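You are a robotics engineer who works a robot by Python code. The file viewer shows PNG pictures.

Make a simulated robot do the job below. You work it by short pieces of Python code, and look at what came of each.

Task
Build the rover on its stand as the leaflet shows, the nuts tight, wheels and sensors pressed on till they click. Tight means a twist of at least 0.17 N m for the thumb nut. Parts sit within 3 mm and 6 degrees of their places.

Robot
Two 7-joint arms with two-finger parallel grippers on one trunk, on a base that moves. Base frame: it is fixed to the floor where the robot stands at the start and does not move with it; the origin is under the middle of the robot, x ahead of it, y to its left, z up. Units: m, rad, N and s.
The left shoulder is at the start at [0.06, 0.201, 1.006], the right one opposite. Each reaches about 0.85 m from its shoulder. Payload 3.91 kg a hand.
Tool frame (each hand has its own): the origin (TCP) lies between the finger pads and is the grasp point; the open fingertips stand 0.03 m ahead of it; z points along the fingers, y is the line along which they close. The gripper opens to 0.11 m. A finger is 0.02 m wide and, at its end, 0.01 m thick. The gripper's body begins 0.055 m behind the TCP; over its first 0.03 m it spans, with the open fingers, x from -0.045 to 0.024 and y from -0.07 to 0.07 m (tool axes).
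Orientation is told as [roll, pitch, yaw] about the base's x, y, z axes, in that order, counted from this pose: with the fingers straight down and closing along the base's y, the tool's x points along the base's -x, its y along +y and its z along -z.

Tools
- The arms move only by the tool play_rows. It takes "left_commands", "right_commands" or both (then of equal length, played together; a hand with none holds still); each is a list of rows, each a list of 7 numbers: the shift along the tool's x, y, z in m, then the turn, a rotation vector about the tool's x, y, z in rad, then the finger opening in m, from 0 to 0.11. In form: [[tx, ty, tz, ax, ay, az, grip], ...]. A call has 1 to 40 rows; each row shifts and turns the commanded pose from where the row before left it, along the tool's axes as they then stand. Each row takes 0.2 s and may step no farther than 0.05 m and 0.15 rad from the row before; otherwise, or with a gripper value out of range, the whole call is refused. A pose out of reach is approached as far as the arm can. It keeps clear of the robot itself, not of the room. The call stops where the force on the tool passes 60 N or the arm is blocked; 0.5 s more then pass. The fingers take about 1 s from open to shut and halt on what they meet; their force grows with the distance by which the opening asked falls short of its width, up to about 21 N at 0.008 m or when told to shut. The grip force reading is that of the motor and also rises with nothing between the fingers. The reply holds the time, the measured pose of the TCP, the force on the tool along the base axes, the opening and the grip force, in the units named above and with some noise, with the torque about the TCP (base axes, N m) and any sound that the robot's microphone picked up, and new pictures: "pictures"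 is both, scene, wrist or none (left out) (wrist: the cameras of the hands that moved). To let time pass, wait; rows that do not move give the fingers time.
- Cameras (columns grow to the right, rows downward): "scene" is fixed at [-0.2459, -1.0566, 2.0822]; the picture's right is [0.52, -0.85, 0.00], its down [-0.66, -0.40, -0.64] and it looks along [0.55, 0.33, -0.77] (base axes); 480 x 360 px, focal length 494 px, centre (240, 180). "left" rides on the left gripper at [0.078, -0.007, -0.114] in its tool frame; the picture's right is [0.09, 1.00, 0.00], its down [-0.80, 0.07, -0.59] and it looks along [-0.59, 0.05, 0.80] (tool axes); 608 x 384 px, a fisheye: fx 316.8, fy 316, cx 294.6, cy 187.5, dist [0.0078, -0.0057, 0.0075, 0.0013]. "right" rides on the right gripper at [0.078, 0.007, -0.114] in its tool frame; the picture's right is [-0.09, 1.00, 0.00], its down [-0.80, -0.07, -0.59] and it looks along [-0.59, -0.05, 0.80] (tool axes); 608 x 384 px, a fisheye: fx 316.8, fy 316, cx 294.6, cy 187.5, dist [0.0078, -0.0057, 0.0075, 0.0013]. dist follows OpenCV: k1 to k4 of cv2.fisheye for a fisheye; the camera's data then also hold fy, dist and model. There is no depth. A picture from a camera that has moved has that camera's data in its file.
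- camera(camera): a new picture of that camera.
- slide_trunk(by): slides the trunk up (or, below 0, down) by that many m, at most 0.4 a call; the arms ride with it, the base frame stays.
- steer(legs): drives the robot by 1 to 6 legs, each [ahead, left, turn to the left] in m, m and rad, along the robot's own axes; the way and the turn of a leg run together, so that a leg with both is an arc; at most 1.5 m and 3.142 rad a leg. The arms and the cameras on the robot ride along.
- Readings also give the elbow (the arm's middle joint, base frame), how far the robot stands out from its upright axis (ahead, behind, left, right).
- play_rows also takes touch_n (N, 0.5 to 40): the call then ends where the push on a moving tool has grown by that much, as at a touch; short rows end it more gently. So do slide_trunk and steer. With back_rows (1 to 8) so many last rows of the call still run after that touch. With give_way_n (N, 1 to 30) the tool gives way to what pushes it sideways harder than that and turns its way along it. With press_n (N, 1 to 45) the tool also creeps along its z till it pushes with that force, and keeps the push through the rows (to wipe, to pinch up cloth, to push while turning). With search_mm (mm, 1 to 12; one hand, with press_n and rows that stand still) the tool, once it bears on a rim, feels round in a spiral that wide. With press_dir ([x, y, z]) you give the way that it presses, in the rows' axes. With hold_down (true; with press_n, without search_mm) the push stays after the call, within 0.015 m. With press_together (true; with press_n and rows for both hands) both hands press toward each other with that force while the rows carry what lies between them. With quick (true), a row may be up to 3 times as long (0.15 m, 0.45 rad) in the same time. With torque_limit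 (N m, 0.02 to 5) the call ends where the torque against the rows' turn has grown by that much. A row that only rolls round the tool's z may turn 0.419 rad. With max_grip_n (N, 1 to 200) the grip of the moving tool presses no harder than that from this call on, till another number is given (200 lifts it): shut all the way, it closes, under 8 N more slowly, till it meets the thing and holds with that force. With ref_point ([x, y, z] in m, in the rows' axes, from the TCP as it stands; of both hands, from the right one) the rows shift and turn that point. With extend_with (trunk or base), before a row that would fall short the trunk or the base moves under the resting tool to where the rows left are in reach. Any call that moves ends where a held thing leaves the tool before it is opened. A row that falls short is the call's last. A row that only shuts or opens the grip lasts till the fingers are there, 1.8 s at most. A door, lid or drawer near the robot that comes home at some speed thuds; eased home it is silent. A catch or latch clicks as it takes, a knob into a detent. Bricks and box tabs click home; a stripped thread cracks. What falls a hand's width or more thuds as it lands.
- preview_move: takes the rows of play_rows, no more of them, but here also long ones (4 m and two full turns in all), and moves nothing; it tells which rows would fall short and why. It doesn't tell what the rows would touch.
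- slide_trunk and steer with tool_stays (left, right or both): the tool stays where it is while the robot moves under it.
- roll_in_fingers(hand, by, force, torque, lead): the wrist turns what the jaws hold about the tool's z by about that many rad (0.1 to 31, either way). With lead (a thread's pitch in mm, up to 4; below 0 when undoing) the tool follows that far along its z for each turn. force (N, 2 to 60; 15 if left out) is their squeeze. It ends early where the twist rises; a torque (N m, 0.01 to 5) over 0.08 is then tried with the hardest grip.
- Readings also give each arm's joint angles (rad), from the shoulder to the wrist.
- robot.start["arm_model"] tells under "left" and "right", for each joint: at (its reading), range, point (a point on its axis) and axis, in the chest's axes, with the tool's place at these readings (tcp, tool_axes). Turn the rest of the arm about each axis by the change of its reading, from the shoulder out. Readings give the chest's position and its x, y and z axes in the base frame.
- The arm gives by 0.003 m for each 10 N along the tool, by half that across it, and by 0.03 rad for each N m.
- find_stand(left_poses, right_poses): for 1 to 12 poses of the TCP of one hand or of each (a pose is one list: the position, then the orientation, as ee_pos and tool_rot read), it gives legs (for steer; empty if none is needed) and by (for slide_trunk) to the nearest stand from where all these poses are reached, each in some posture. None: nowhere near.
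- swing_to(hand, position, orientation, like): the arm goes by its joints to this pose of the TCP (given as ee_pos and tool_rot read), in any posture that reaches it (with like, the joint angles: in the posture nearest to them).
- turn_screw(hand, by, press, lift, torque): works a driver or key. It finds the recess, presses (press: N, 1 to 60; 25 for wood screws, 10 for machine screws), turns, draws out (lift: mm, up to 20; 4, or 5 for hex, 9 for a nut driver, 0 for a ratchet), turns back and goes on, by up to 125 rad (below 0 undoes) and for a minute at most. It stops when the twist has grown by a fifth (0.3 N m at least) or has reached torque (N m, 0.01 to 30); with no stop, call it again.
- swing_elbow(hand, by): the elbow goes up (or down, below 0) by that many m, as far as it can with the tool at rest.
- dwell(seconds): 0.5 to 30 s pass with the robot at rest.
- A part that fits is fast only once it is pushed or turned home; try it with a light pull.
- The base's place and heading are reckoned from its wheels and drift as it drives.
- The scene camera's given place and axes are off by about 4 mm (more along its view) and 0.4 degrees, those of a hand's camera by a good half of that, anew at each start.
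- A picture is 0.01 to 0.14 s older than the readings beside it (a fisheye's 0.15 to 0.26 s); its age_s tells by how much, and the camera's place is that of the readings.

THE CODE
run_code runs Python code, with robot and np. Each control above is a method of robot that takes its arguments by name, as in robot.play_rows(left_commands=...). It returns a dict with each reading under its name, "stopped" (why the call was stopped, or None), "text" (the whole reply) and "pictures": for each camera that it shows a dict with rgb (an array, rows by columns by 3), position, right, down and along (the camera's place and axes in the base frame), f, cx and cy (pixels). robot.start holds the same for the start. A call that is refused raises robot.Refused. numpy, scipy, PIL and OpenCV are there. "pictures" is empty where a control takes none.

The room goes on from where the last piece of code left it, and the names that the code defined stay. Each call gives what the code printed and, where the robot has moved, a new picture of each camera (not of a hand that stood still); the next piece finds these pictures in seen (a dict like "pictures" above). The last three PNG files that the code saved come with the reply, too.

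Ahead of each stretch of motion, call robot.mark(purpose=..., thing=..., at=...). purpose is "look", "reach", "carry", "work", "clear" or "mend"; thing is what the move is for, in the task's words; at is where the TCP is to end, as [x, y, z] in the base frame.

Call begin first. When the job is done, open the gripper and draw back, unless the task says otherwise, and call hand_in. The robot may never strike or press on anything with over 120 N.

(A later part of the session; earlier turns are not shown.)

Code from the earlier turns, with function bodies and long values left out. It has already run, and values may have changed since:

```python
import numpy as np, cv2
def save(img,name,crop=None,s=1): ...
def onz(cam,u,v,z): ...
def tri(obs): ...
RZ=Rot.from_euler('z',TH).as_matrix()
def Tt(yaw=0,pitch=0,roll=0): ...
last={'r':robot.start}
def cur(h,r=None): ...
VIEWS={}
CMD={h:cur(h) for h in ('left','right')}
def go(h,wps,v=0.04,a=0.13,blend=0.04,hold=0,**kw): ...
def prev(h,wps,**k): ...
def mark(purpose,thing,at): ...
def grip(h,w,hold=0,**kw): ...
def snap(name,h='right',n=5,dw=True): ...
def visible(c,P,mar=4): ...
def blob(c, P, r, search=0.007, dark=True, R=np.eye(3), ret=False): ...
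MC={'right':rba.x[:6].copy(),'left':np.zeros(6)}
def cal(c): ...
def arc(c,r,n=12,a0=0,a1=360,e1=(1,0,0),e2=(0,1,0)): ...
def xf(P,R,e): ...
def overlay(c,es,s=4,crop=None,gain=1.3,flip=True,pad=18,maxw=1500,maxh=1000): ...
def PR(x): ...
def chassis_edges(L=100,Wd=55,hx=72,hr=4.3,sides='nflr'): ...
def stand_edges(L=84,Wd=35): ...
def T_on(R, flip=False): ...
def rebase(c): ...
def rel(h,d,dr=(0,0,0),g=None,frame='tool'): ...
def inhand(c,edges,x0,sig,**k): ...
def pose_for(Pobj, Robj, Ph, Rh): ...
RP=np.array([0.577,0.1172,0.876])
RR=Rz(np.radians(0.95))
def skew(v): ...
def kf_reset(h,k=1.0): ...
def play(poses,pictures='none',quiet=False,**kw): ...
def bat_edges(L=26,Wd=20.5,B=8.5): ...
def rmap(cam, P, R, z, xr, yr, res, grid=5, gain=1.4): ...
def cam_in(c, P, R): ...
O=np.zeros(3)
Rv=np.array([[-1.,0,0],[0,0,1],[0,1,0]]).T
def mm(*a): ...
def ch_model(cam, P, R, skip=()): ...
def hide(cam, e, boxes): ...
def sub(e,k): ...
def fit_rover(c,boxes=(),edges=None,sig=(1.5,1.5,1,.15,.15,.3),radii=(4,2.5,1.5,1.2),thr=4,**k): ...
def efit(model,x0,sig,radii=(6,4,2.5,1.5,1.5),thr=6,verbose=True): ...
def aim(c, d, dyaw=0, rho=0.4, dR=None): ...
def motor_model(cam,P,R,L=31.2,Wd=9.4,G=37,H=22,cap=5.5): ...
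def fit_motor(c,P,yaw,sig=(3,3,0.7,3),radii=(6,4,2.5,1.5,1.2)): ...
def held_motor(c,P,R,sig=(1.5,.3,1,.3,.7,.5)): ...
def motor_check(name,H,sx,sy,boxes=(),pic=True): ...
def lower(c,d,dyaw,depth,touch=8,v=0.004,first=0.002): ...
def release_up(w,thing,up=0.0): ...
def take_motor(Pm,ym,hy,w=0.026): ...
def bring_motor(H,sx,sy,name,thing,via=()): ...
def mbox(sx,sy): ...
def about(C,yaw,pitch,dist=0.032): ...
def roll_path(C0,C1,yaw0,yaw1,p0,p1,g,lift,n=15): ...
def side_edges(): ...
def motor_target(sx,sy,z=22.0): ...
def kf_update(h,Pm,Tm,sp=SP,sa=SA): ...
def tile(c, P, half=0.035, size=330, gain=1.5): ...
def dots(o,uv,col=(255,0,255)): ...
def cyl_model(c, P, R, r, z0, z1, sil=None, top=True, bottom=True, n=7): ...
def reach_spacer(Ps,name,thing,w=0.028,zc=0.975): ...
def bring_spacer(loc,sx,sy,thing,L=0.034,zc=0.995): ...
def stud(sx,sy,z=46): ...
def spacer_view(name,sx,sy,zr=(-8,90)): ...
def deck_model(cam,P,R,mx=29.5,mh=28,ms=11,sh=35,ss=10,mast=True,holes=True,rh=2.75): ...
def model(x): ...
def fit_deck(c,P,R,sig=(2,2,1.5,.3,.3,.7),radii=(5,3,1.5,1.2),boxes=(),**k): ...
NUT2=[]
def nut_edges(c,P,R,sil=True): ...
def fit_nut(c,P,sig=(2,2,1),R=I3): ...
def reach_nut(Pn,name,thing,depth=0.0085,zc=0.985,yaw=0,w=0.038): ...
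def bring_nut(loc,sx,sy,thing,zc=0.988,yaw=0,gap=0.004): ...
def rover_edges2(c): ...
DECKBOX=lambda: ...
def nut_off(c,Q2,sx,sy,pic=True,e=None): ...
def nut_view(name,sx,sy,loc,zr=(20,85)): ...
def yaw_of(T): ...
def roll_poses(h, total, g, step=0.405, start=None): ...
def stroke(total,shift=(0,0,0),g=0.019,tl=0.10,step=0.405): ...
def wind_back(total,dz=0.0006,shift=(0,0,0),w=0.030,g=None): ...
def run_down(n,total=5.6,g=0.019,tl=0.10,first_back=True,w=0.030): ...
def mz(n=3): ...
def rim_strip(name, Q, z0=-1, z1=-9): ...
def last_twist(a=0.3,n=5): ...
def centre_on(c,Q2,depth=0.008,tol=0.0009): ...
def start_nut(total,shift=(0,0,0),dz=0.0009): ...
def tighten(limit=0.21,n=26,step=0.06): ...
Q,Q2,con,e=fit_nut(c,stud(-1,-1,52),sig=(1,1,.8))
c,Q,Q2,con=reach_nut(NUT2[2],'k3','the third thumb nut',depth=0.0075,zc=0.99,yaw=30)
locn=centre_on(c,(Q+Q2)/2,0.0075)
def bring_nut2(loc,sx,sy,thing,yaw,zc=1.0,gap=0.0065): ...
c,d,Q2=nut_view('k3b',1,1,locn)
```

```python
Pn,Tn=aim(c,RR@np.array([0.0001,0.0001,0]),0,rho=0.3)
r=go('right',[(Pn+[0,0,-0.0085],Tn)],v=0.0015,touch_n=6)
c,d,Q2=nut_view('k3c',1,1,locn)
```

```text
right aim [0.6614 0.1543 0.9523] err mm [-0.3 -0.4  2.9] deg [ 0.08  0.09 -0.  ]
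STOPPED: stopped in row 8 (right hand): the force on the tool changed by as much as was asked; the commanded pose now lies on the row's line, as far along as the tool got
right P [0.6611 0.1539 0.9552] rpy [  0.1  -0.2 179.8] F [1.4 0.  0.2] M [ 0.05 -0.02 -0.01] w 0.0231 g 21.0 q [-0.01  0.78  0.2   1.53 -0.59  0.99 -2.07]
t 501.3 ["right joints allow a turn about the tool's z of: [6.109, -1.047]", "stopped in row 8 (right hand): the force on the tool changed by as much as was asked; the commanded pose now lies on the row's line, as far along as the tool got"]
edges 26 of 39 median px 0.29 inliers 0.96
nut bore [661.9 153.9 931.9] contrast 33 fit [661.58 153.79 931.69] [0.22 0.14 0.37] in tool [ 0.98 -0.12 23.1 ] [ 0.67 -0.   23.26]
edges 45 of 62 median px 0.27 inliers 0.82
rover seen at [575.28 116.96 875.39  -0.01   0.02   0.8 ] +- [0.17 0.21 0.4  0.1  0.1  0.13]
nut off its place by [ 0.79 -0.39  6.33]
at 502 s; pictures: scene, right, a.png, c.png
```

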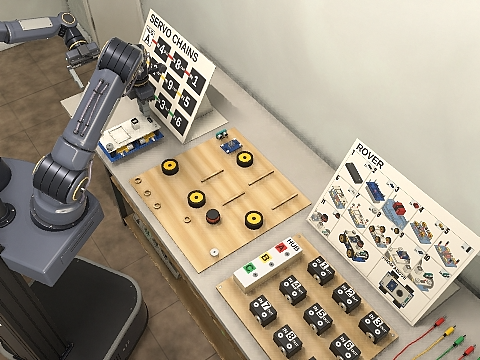

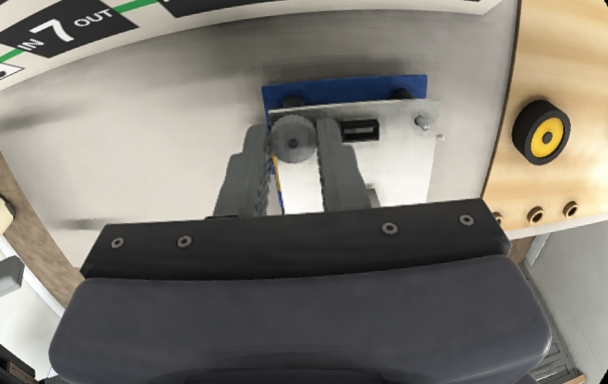

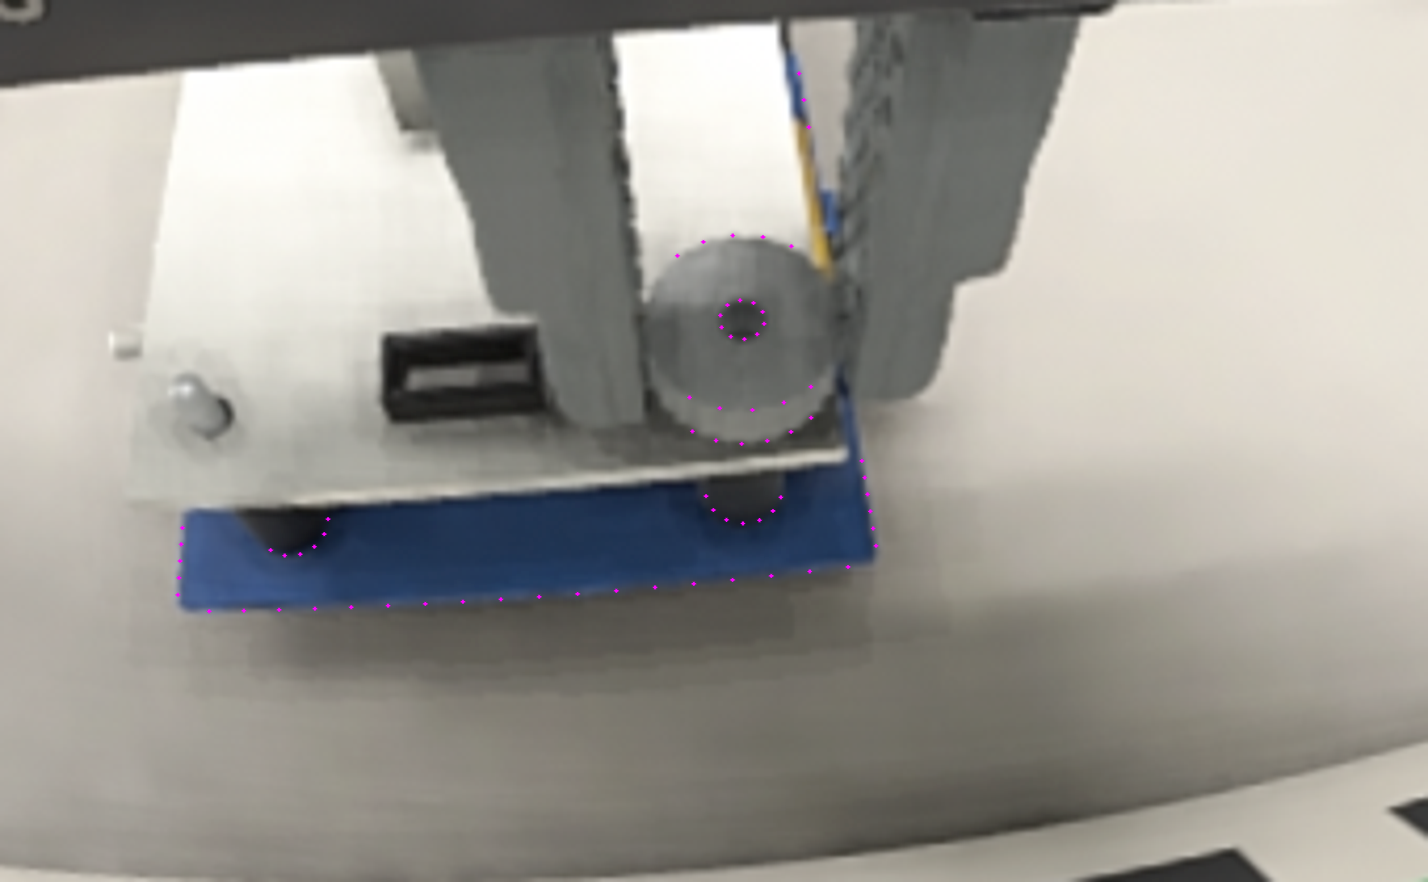

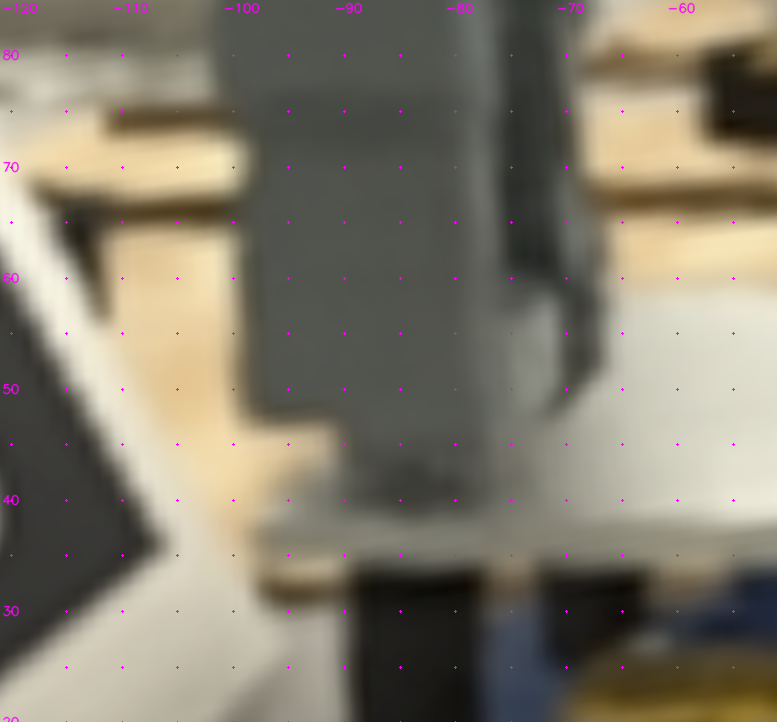

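```python
def run_down(n,total=5.4,g=0.019,tl=0.10,w=0.029,dz=0.0005):
    shift=np.zeros(3)
    for k in range(n):
        r=wind_back(total,dz,shift,w,g); F0=RZ.T@np.array(r['right_wrist_force'])
        if r['stopped']: return r
        r=play({'right':roll_poses('right',total,g)},torque_limit=tl,quiet=True)
        P,T=cur('right'); F=RZ.T@np.array(r['right_wrist_force']); print(k,'P',P,'yaw',round(yaw_of(T),1),'F',F0.round(1),F.round(1),'Mz',r['right_moment'][2],'w',r['right_width'],'t',r['clock'])
        if r['stopped'] or max(np.hypot(*F[:2]),np.hypot(*F0[:2]))>7: return r
        Fm=(F+F0)/2; shift=np.array([Fm[0],Fm[1],0])*0.00012 if np.hypot(*Fm[:2])>2.0 else np.zeros(3)
    return r
mark('work','the third thumb nut',CMD['right'][0]-[0,0,0.003])
r=start_nut(5.3,(0.0006,0,0),0.0008)
if not r['stopped']: r=run_down(5)
snap('k3d',n=3); snap('k3dl','left',n=3,dw=False); c=cal('k3d'); Q,Q2,con,e=fit_nut(c,c['P']+c['T']@mm(0,0,23),sig=(1,1,.8))
save(rmap(cam_in(cal('k3dl'),RP,RR),O,Rv,36,(-120,-50),(20,85),0.09,gain=1.1),'c.png')
```

```text
first stroke: P [0.6606 0.1551 0.9543] yaw -124.0 F [-1.7  0.5  2.5] Mz -0.02 q [-0.75  1.05 -1.03  1.52  0.59  0.99  2.4 ]
0 P [0.6613 0.1543 0.9536] yaw -124.0 F [-0.3  0.8 -0.4] [-0.6  0.1 -0.3] Mz 0.03 w 0.0231 t 513.5
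1 P [0.6619 0.1548 0.9528] yaw -123.8 F [-1.3  0.6  0.3] [ 0.5 -0.2 -0.8] Mz 0.02 w 0.0227 t 522.0
2 P [0.6622 0.1552 0.9524] yaw -123.9 F [-0.4  1.   2.5] [2.5 2.3 0.8] Mz 0.03 w 0.0231 t 530.6
STOPPED stopped in row 13 (right hand): the torque grew by the amount asked; the commanded pose is now the measured one
3 P [0.6611 0.1536 0.9519] yaw -55.5 F [-0.2 -0.3  1.1] [ 0.6 -0.7  0.8] Mz 0.0 w 0.023 t 538.3
edges 24 of 39 median px 0.17 inliers 0.88
nut bore [660.2 154.6 928.9] contrast 68 fit [660.45 154.21 928.48] [0.19 0.31 0.64] in tool [ 0.79 -0.04 23.  ] [ 0.29 -0.07 23.41]
at 539 s; pictures: scene, right, c.png
```

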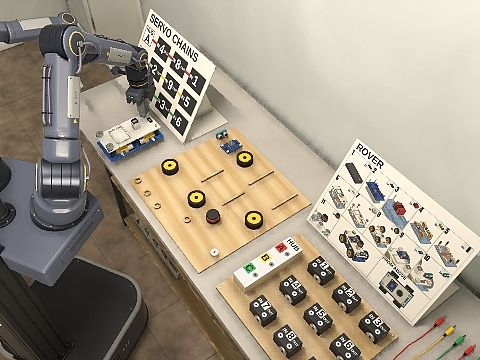

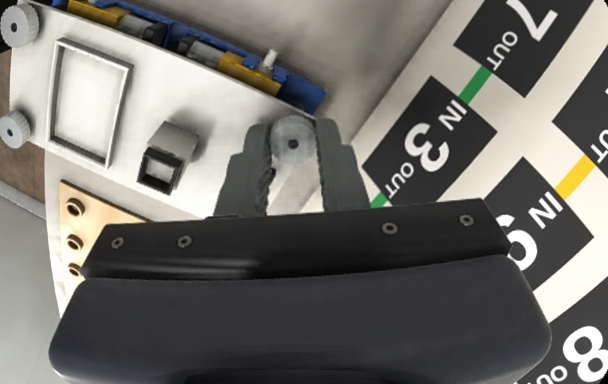

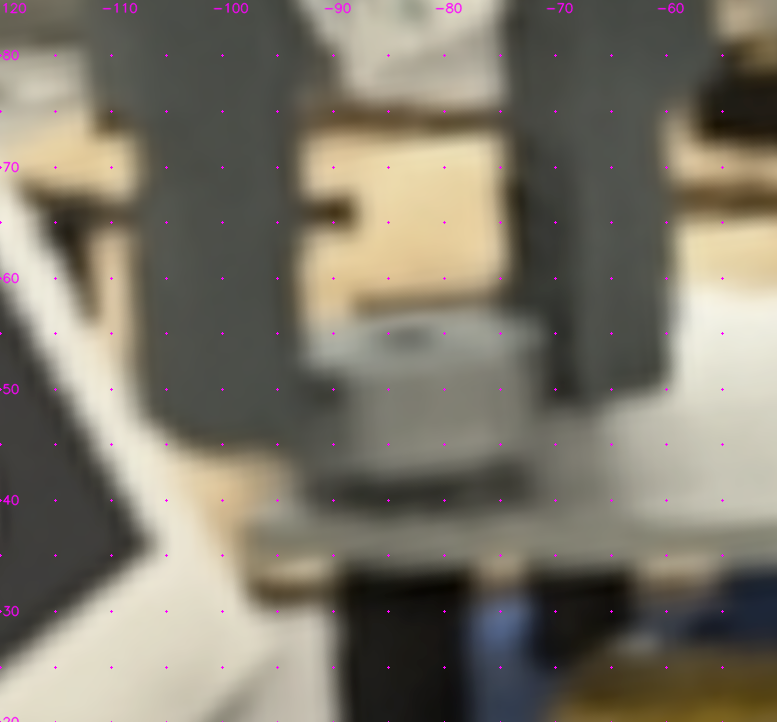

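```python
r=tighten(0.21,19)
if r['stopped']: last_twist(0.55,9)
print(last['r']['right_joint angles'])
```

```text
STOPPED stopped in row 4 (right hand): the torque grew by the amount asked; the commanded pose is now the measured one
start Mz 0.03 turned deg 10.9 M [0.01, 0.01, -0.1] F [1.0, -0.7, 0.9] stop: stopped in row 4 (right hand): the torque grew by the amount asked; the commanded pose is now the measured one
last twist: M [0.0, 0.0, 0.09] F [-0.7, 1.3, 0.8] []
[-0.688, 0.99, -0.901, 1.525, 0.463, 0.944, 2.021]
at 544 s; pictures: scene, right
```

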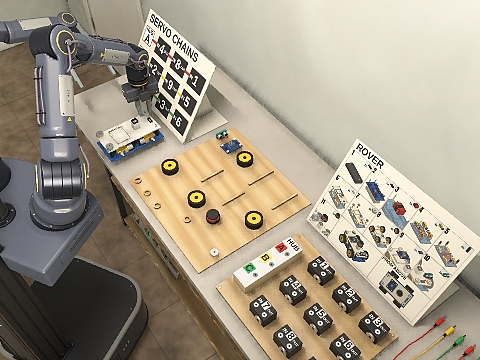

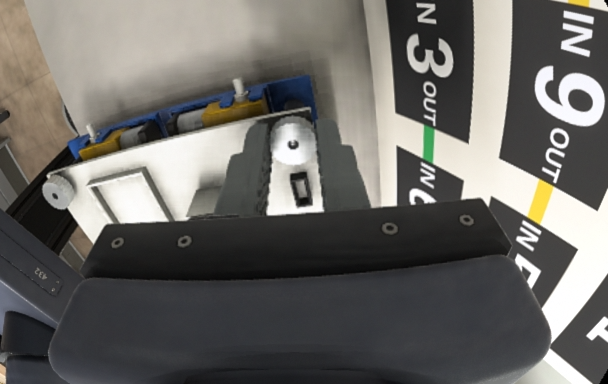

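```python
release_up(0.031,'the third thumb nut')
c,Q,Q2,con=reach_nut(NUT2[3],'k4','the fourth thumb nut',depth=0.0075,zc=0.995,yaw=20)
locn=centre_on(c,(Q+Q2)/2,0.0075)
print(locn)
if np.abs(locn[:2]).max()<0.002 and bring_nut2(locn,1,-1,'the fourth thumb nut',180,zc=1.003):
    c,d,Q2=nut_view('k4a',1,-1,locn)
```

```text
right aim [ 0.561  -0.4195  0.8917] err mm [ 0.8 -0.6  0.2] deg [-0.07  0.03 -0.29]
right P [ 0.5617 -0.4202  0.8919] rpy [-0.1  0.1 19.7] F [0.5 0.2 1.1] M [-0.03  0.02  0.02] w 0.0376 g 0.1 q [ 0.89  0.45 -0.59  1.83  0.33  0.6  -1.44]
t 549.5 ["right joints allow a turn about the tool's z of: [5.061, -2.618]"]
edges 36 of 39 median px 0.19 inliers 1.0
nut bore [ 561.5 -420.3  868.2] contrast 80 fit [ 561.21 -420.37  868.71] [0.33 0.12 0.62] in tool [-0.4  -0.3  23.45] [-0.12 -0.23 22.93]
[-0.0003 -0.0003  0.0232]
24 every row is in reach
width 0.0227
right aim [0.6635 0.0826 0.9667] err mm [-1.6 -0.3  1. ] deg [ 0.17 -0.06 -0.15]
right P [0.6619 0.0823 0.9677] rpy [ -0.2   0.1 179.8] F [ 0.1 -0.4 -0.2] M [0.01 0.   0.  ] w 0.0227 g 20.9 q [ 0.    0.61  0.05  1.69 -0.48  0.9  -2.25]
t 556.1 ["right joints allow a turn about the tool's z of: [6.283, -0.873]"]
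edges 24 of 39 median px 0.19 inliers 0.92
nut bore [661.6  82.4 944.8] contrast 16 fit [661.59  82.42 944.68] [0.21 0.14 0.37] in tool [-0.63 -0.06 23.19] [-0.66 -0.06 23.32]
edges 37 of 62 median px 0.25 inliers 0.86
rover seen at [575.37 117.19 875.84  -0.01   0.     0.78] +- [0.18 0.26 0.44 0.1  0.1  0.14]
nut off its place by [-0.27  0.04 18.85]
at 557 s; pictures: scene, right, a.png, c.png
```

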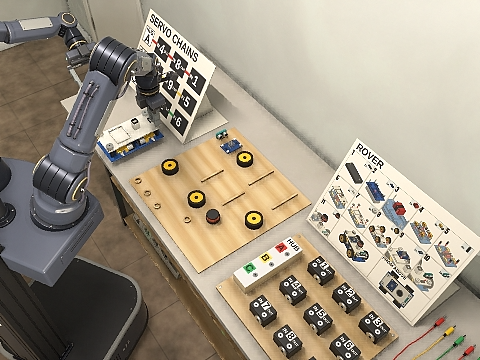

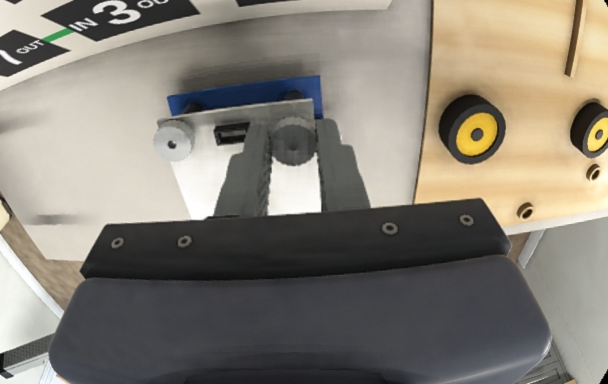

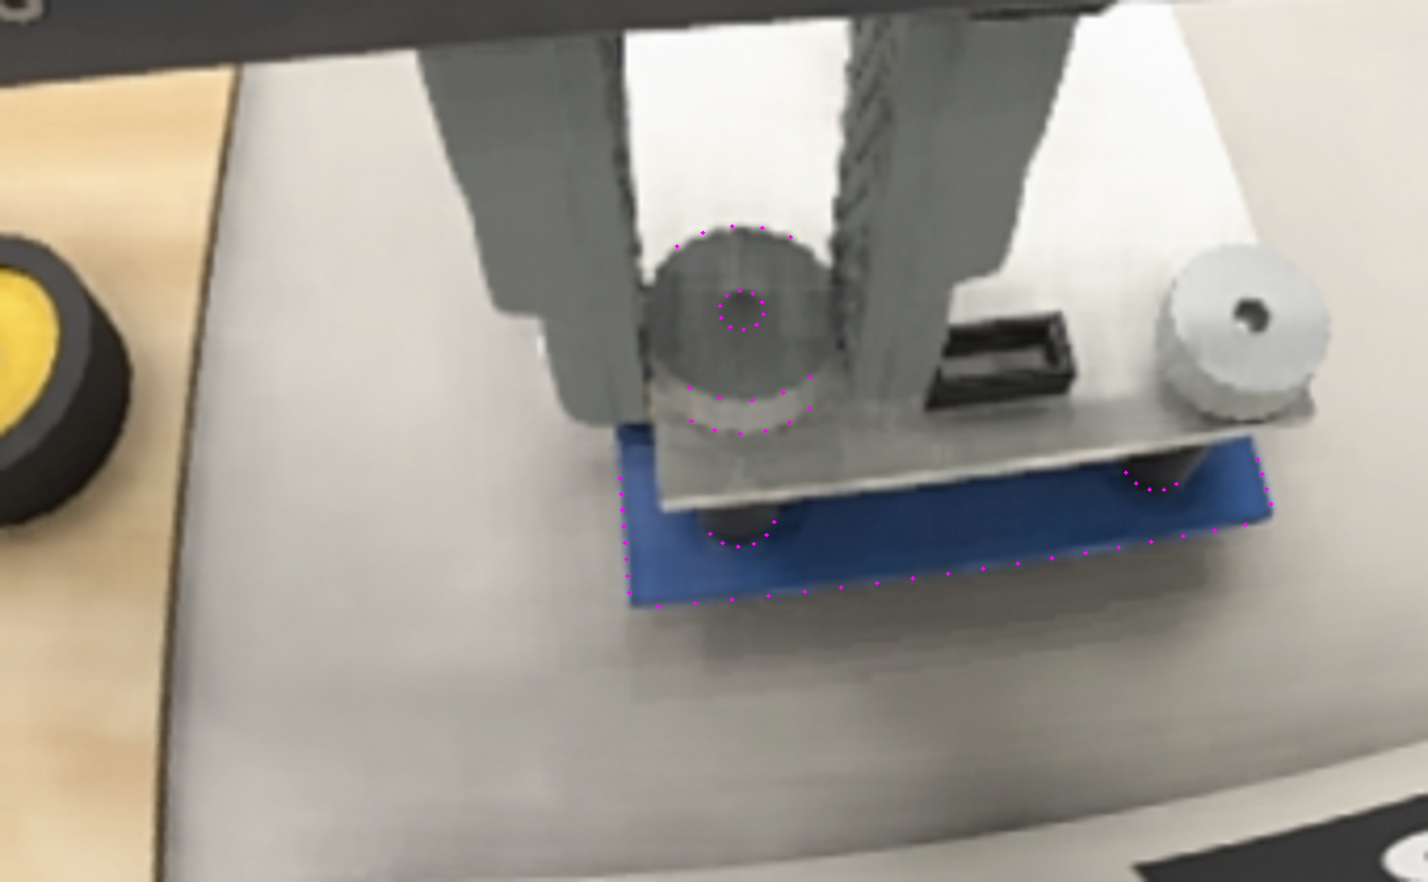

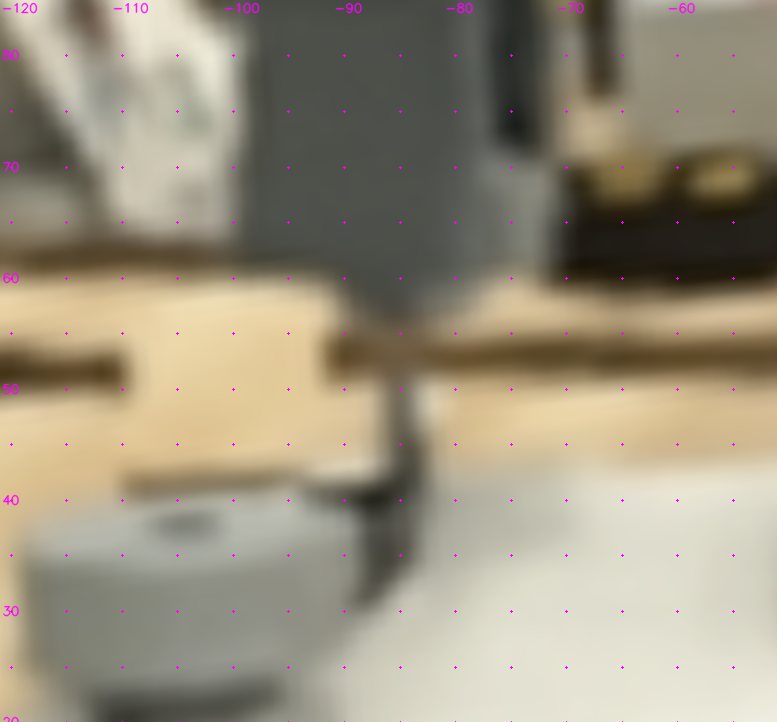

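```python
r=lower(c,np.array([-0.0006,0.0003,0]),0,0.016,touch=6,v=0.002,first=0.002)
c,d,Q2=nut_view('k4b',1,-1,locn)
```

```text
right aim [0.6631 0.0821 0.9517] err mm [2.5 0.3 9.2] deg [ 0.03 -0.01 -0.11]
STOPPED: stopped in row 8 (right hand): the force on the tool changed by as much as was asked; the commanded pose now lies on the row's line, as far along as the tool got
right P [0.6656 0.0824 0.9609] rpy [ -0.2   0.1 179.7] F [ 0.2 -0.9  1.1] M [0.03 0.01 0.03] w 0.0227 g 20.8 q [ 0.01  0.63  0.04  1.69 -0.49  0.89 -2.25]
t 558.7 ["right joints allow a turn about the tool's z of: [6.283, -1.047]", "stopped in row 8 (right hand): the force on the tool changed by as much as was asked; the commanded pose now lies on the row's line, as far along as the tool got"]
edges 26 of 39 median px 0.26 inliers 1.0
nut bore [664.5  82.6 937.3] contrast 19 fit [664.41  82.09 937.3 ] [0.21 0.14 0.37] in tool [-0.52 -0.55 23.19] [-0.58 -0.09 23.23]
edges 40 of 64 median px 0.21 inliers 0.9
rover seen at [576.14 117.1  875.99  -0.01  -0.     0.78] +- [0.17 0.26 0.42 0.1  0.1  0.14]
nut off its place by [ 1.79 -0.22 11.3 ]
at 559 s; pictures: scene, right, a.png, c.png
```

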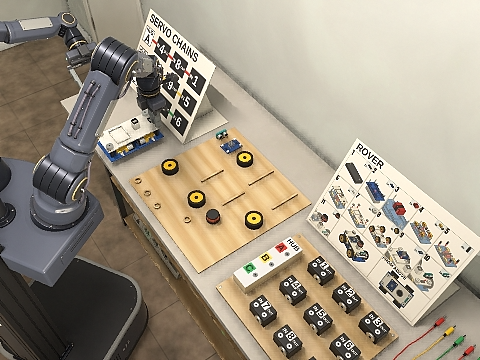

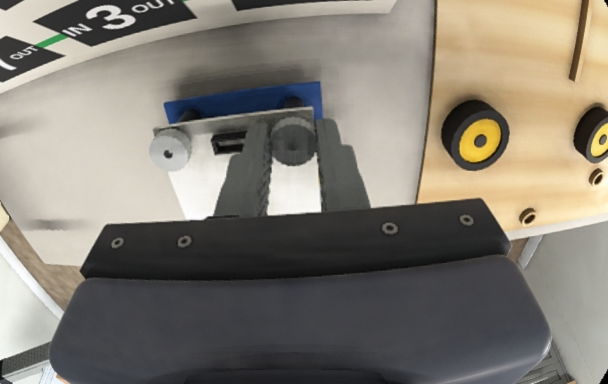

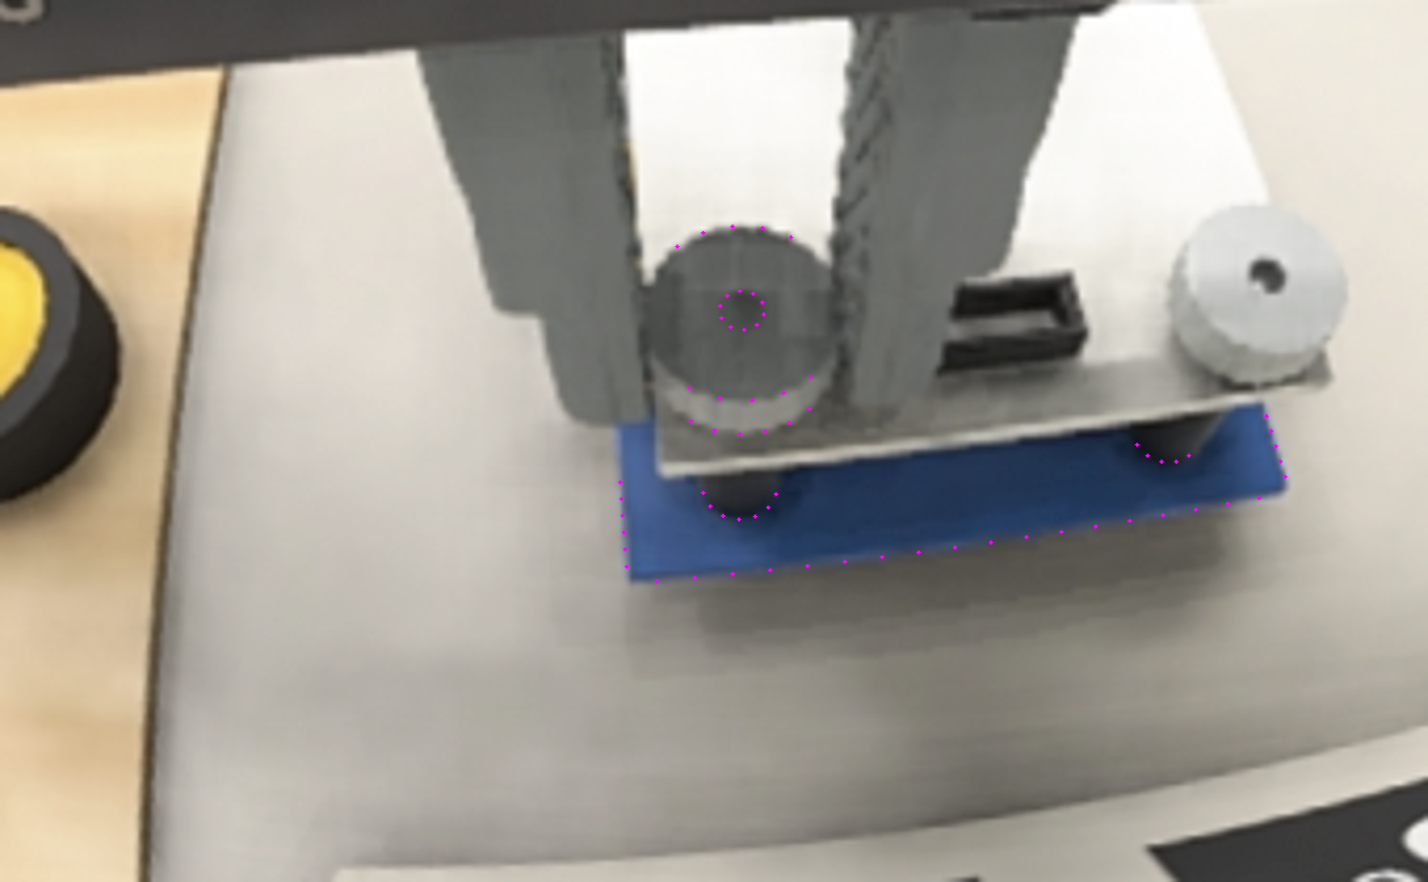

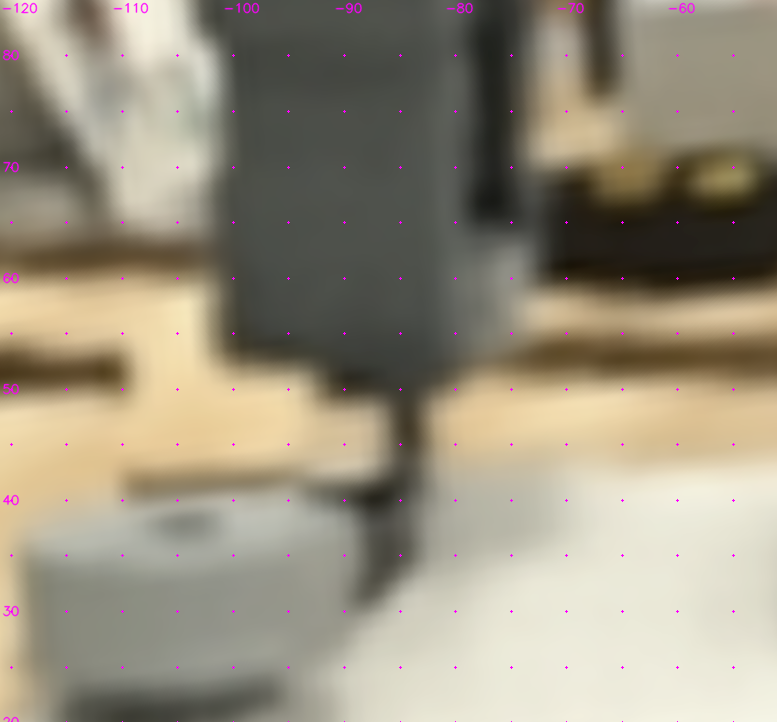

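```python
P,T=CMD['right']; Pn=P+RR@np.array([-0.0011,0,0])
r=go('right',[(Pn+[0,0,0.0002],T),(Pn+[0,0,-0.0085],T)],v=0.0015,blend=0.0004,touch_n=6)
c,d,Q2=nut_view('k4c',1,-1,locn)
```

```text
right aim [0.662  0.0821 0.9524] err mm [1.2 1.2 0.9] deg [ 0.03 -0.01 -0.11]
STOPPED: stopped in row 8 (right hand): the force on the tool changed by as much as was asked; the commanded pose now lies on the row's line, as far along as the tool got
right P [0.6631 0.0833 0.9533] rpy [ -0.2   0.1 179.7] F [ 2.  -0.1  0.5] M [-0.03 -0.03 -0.01] w 0.0227 g 20.7 q [ 0.01  0.64  0.04  1.7  -0.5   0.87 -2.24]
t 561.2 ["right joints allow a turn about the tool's z of: [6.283, -1.047]", "stopped in row 8 (right hand): the force on the tool changed by as much as was asked; the commanded pose now lies on the row's line, as far along as the tool got"]
edges 26 of 39 median px 0.19 inliers 1.0
nut bore [662.4  83.6 930.4] contrast 27 fit [662.15  83.49 930.39] [0.21 0.13 0.37] in tool [-0.4  -0.23 23.19] [-0.63 -0.12 23.24]
edges 38 of 64 median px 0.15 inliers 0.89
rover seen at [575.31 118.26 875.51  -0.01   0.02   0.9 ] +- [0.17 0.26 0.42 0.1  0.1  0.14]
nut off its place by [ 0.27 -0.13  4.89]
at 562 s; pictures: scene, right, a.png, c.png
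```

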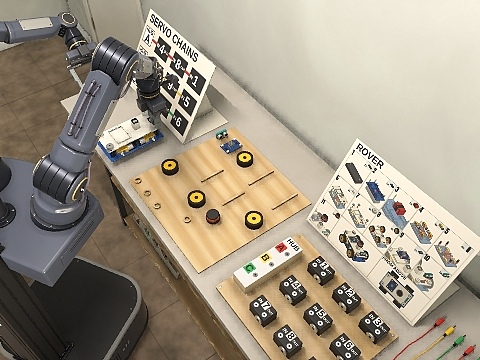

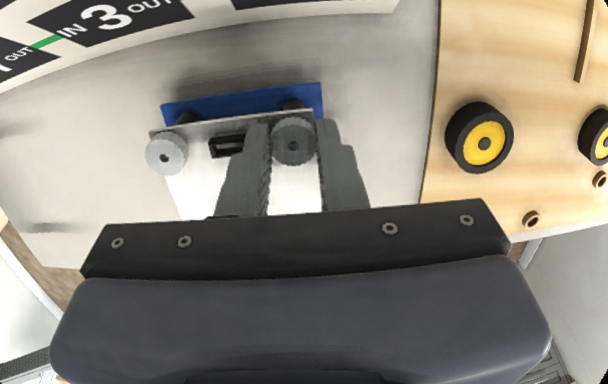

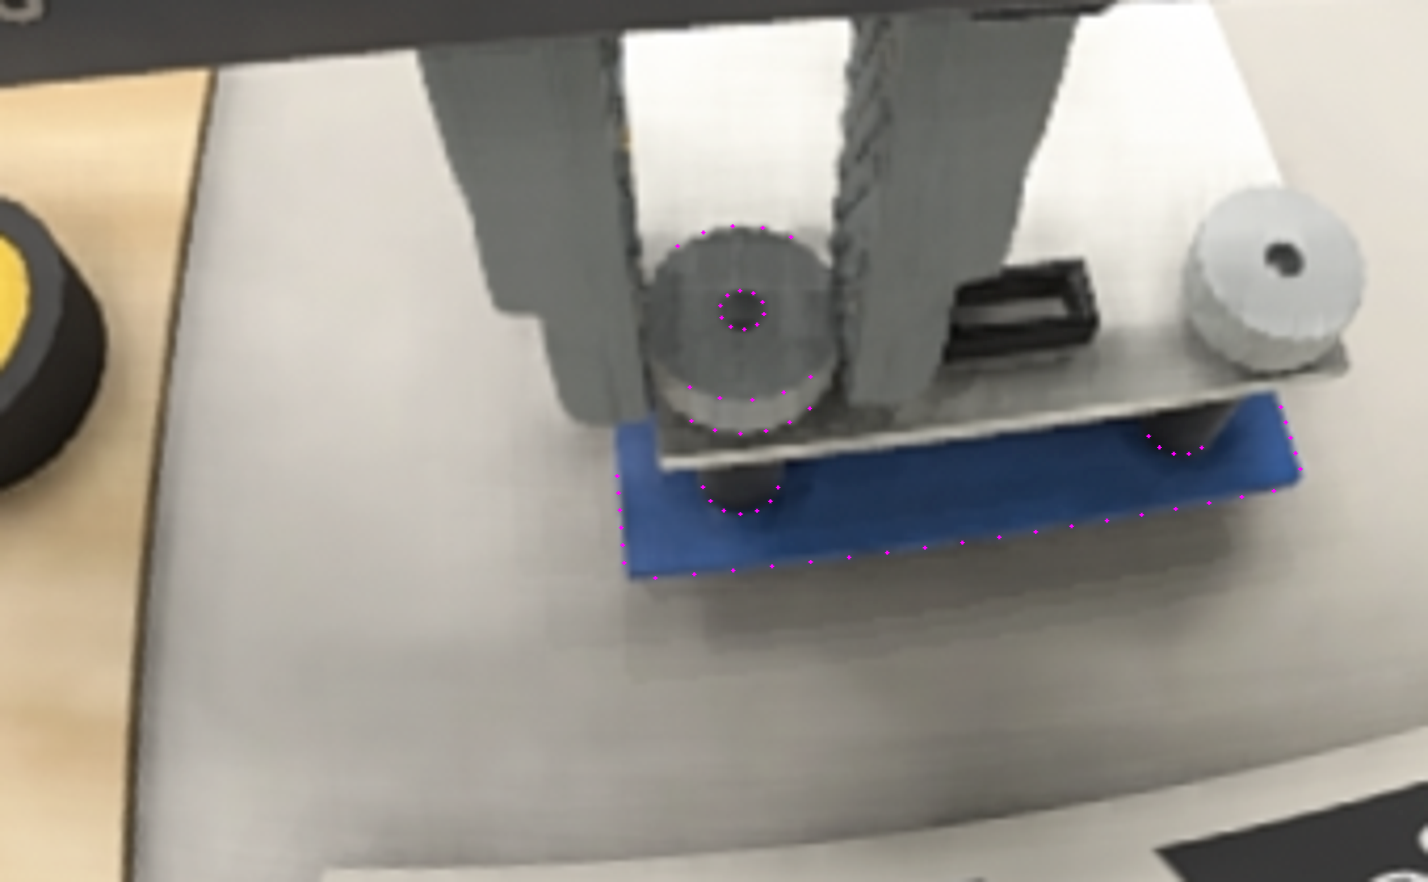

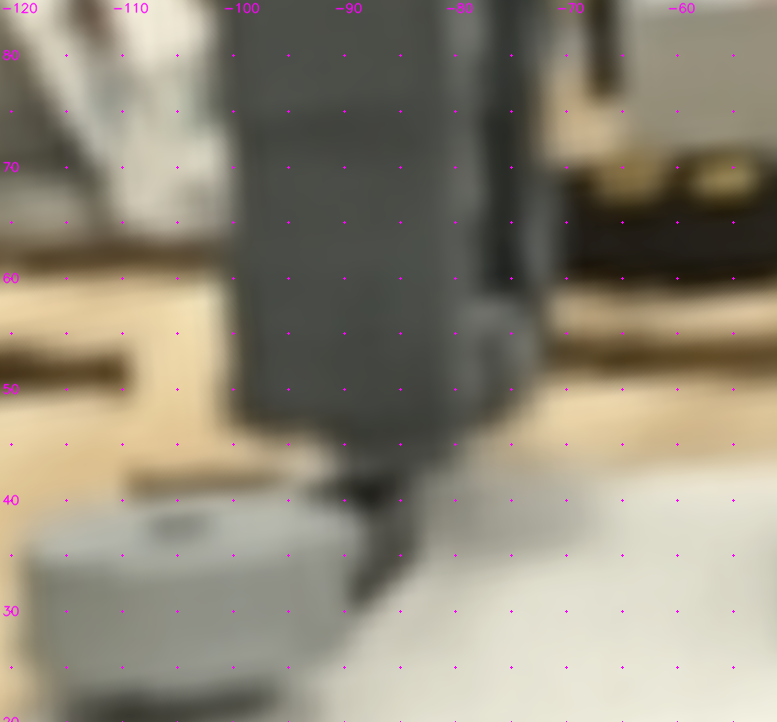

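```python
mark('work','the fourth thumb nut',CMD['right'][0]-[0,0,0.003])
r=start_nut(5.4,(0.0,0,0),0.0004)
if not r['stopped']: r=run_down(5,total=5.5)
snap('k4d',n=3); snap('k4dl','left',n=3,dw=False); c=cal('k4d'); Q,Q2,con,e=fit_nut(c,c['P']+c['T']@mm(0,0,23),sig=(1,1,.8))
save(rmap(cam_in(cal('k4dl'),RP,RR),O,Rv,-36,(-120,-50),(20,85),0.09,gain=1.1),'c.png')
if r['stopped'] and Q2[2]<0.9298 and -60<yaw_of(c['T'])<0:
    r=tighten(0.21,20)
    if r['stopped']: last_twist(0.6,10)
```

```text
first stroke: P [0.6629 0.0839 0.9535] yaw -129.7 F [ 0.3 -0.7 -0.1] Mz 0.0 q [-0.77  1.06 -1.22  1.7   0.76  0.98  2.21]
0 P [0.663  0.0829 0.9528] yaw -129.4 F [ 1.2 -0.3 -0.2] [ 0.3 -0.7  0.3] Mz 0.0 w 0.0233 t 573.9
1 P [0.6637 0.0827 0.9527] yaw -129.5 F [0.7 0.1 0.3] [ 0.5  0.7 -0.1] Mz -0.01 w 0.023 t 582.4
2 P [0.6635 0.0825 0.9527] yaw -129.5 F [ 0.4 -1.   0.8] [1.  1.  1.3] Mz -0.02 w 0.0232 t 591.4
STOPPED stopped in row 11 (right hand): the torque grew by the amount asked; the commanded pose is now the measured one
3 P [0.6622 0.0833 0.9527] yaw -9.8 F [-2.   0.9 -0.2] [1.5 0.5 0.6] Mz -0.06 w 0.0226 t 599.2
edges 23 of 39 median px 0.2 inliers 0.83
nut bore [662.3  83.2 929.6] contrast 66 fit [662.36  83.22 929.54] [0.36 0.16 0.65] in tool [ 0.2  -0.07 23.  ] [ 0.19 -0.03 23.03]
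STOPPED stopped in row 6 (right hand): the torque grew by the amount asked; the commanded pose is now the measured one
start Mz 0.03 turned deg 17.2 M [-0.01, 0.01, -0.09] F [0.3, 0.7, 0.0] stop: stopped in row 6 (right hand): the torque grew by the amount asked; the commanded pose is now the measured one
last twist: M [0.05, -0.03, 0.16] F [2.1, 1.4, 0.6] []
at 606 s; pictures: scene, right, c.png
```

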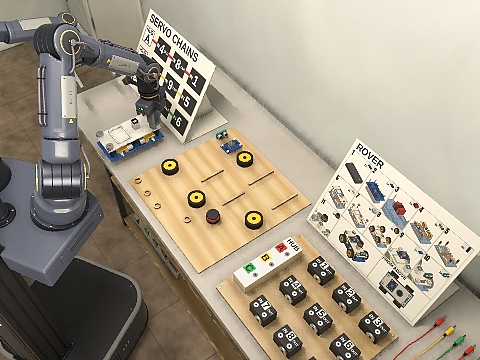

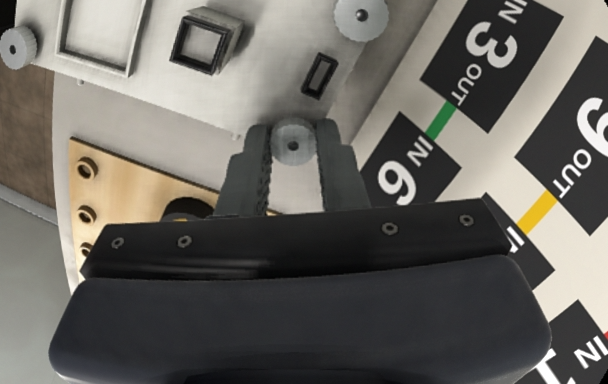

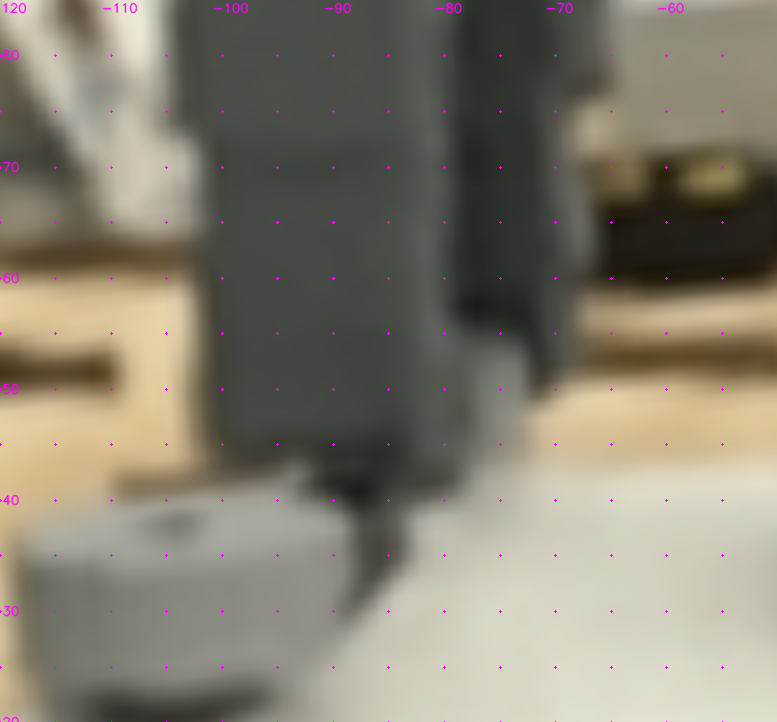

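```python
release_up(0.031,'the fourth thumb nut')
WH=[np.array(p) for p in [(0.623,-0.066,0.8745),(0.622,-0.229,0.8745),(0.718,-0.396,0.8745),(0.838,-0.182,0.8745)]]
WH2=[]
for i,W in enumerate(WH):
    o_=[]; nm=[]
    for n,v in VIEWS.items():
        if v.get('hand')!='right' or n in ('r1','r2','r3','r4','r4b','m1','m2','m3','m4','put','s5','t','tmp') or n.startswith('leaf'): continue
        c=cal(n); D=W-c['position']
        if np.linalg.norm(D)>0.30 or -D[2]/np.linalg.norm(D)<0.55 or not visible(c,arc(W,0.014,8)[0],0).all(): continue
        uv,Q,con,rr,_=blob(c,W,0.0052,0.005,ret=True)
        if con>35 and abs(rr-0.0052)<0.0008: o_.append((c,uv[0],uv[1])); nm.append(n)
    if len(o_)>1: P,res=tri(o_); print(i,P.round(4),nm,np.abs(res).max())
    else: P=W if not o_ else onz(*o_[0],0.8752); print(i,'few',nm,P)
    WH2.append(P)
```

```text
0 few [] [ 0.623  -0.066   0.8745]
1 few [] [ 0.622  -0.229   0.8745]
2 few [] [ 0.718  -0.396   0.8745]
3 few [] [ 0.838  -0.182   0.8745]
at 606 s; pictures: scene, right
```

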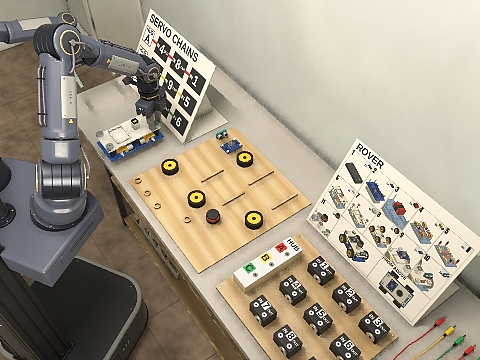

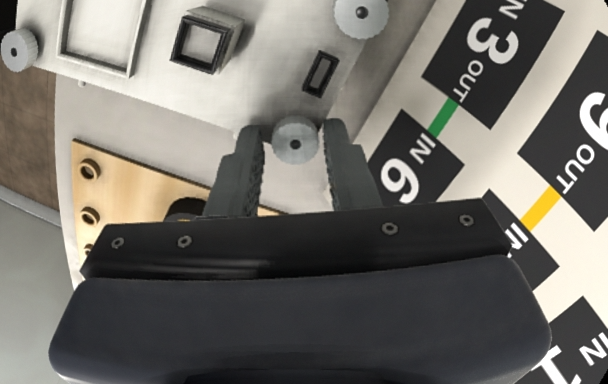

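```python
WV=[]
for i,W in enumerate(WH):
    L=[]
    for n,v in VIEWS.items():
        if v.get('hand')!='right' or n in ('r1','r2','r3','r4','r4b','m1','m2','m3','m4','put','s5','t','tmp') or n.startswith('leaf'): continue
        c=cal(n); D=W-c['position']
        if np.linalg.norm(D)>0.33 or not visible(c,arc(W,0.018,8)[0],0).all(): continue
        L.append((np.linalg.norm(D),n,-D[2]/np.linalg.norm(D)))
    L.sort(); WV.append(L); print(i,[(n,round(d,2),round(s,2)) for d,n,s in L[:12]])
rows=[]
for i in range(4):
    r_=[]
    for d_,n,s in (WV[i]*4)[:4]:
        c=cal(n); o,to,_=tile(c,WH[i]-[0,0,0.008],0.04,300,1.5); dots(o,to(arc(WH[i],0.0275,16)[0])); dots(o,to(arc(WH[i]-[0,0,0.0215],0.0275,16)[0]),(0,255,0)); cv2.putText(o,n,(3,14),0,0.5,(255,0,0),1); r_.append(o)
    rows.append(np.hstack(r_))
save(np.vstack(rows),'a.png'); print(MC)
```

```text
0 [('f4', np.float64(0.09), np.float64(0.56)), ('mo1', np.float64(0.18), np.float64(0.92)), ('mo7', np.float64(0.2), np.float64(0.85)), ('p6', np.float64(0.23), np.float64(0.67)), ('sp2b', np.float64(0.23), np.float64(0.73)), ('p5', np.float64(0.25), np.float64(0.73)), ('k4d', np.float64(0.26), np.float64(0.75)), ('k4c', np.float64(0.27), np.float64(0.73)), ('k4b', np.float64(0.27), np.float64(0.74)), ('sp2', np.float64(0.27), np.float64(0.81)), ('k4a', np.float64(0.28), np.float64(0.76)), ('b4', np.float64(0.28), np.float64(0.59))]
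1 [('b2', np.float64(0.17), np.float64(0.82)), ('b1', np.float64(0.2), np.float64(0.87)), ('f2', np.float64(0.22), np.float64(0.19)), ('f1', np.float64(0.23), np.float64(0.65)), ('mo4', np.float64(0.24), np.float64(0.26)), ('f3', np.float64(0.25), np.float64(0.57)), ('n2', np.float64(0.29), np.float64(0.96))]
2 [('n4', np.float64(0.2), np.float64(0.76)), ('mo5', np.float64(0.21), np.float64(0.81)), ('d1', np.float64(0.22), np.float64(0.67)), ('n5', np.float64(0.23), np.float64(0.87)), ('f2', np.float64(0.25), np.float64(0.17)), ('n3', np.float64(0.26), np.float64(0.88)), ('mo4', np.float64(0.27), np.float64(0.23))]
3 [('n4', np.float64(0.2), np.float64(0.78)), ('n5', np.float64(0.25), np.float64(0.82)), ('n3', np.float64(0.27), np.float64(0.84))]
{'right': array([-1.8291,  0.376 , -1.7199, -0.0842, -0.1417,  0.1843]), 'left': array([0., 0., 0., 0., 0., 0.])}
at 606 s; pictures: a.png
```

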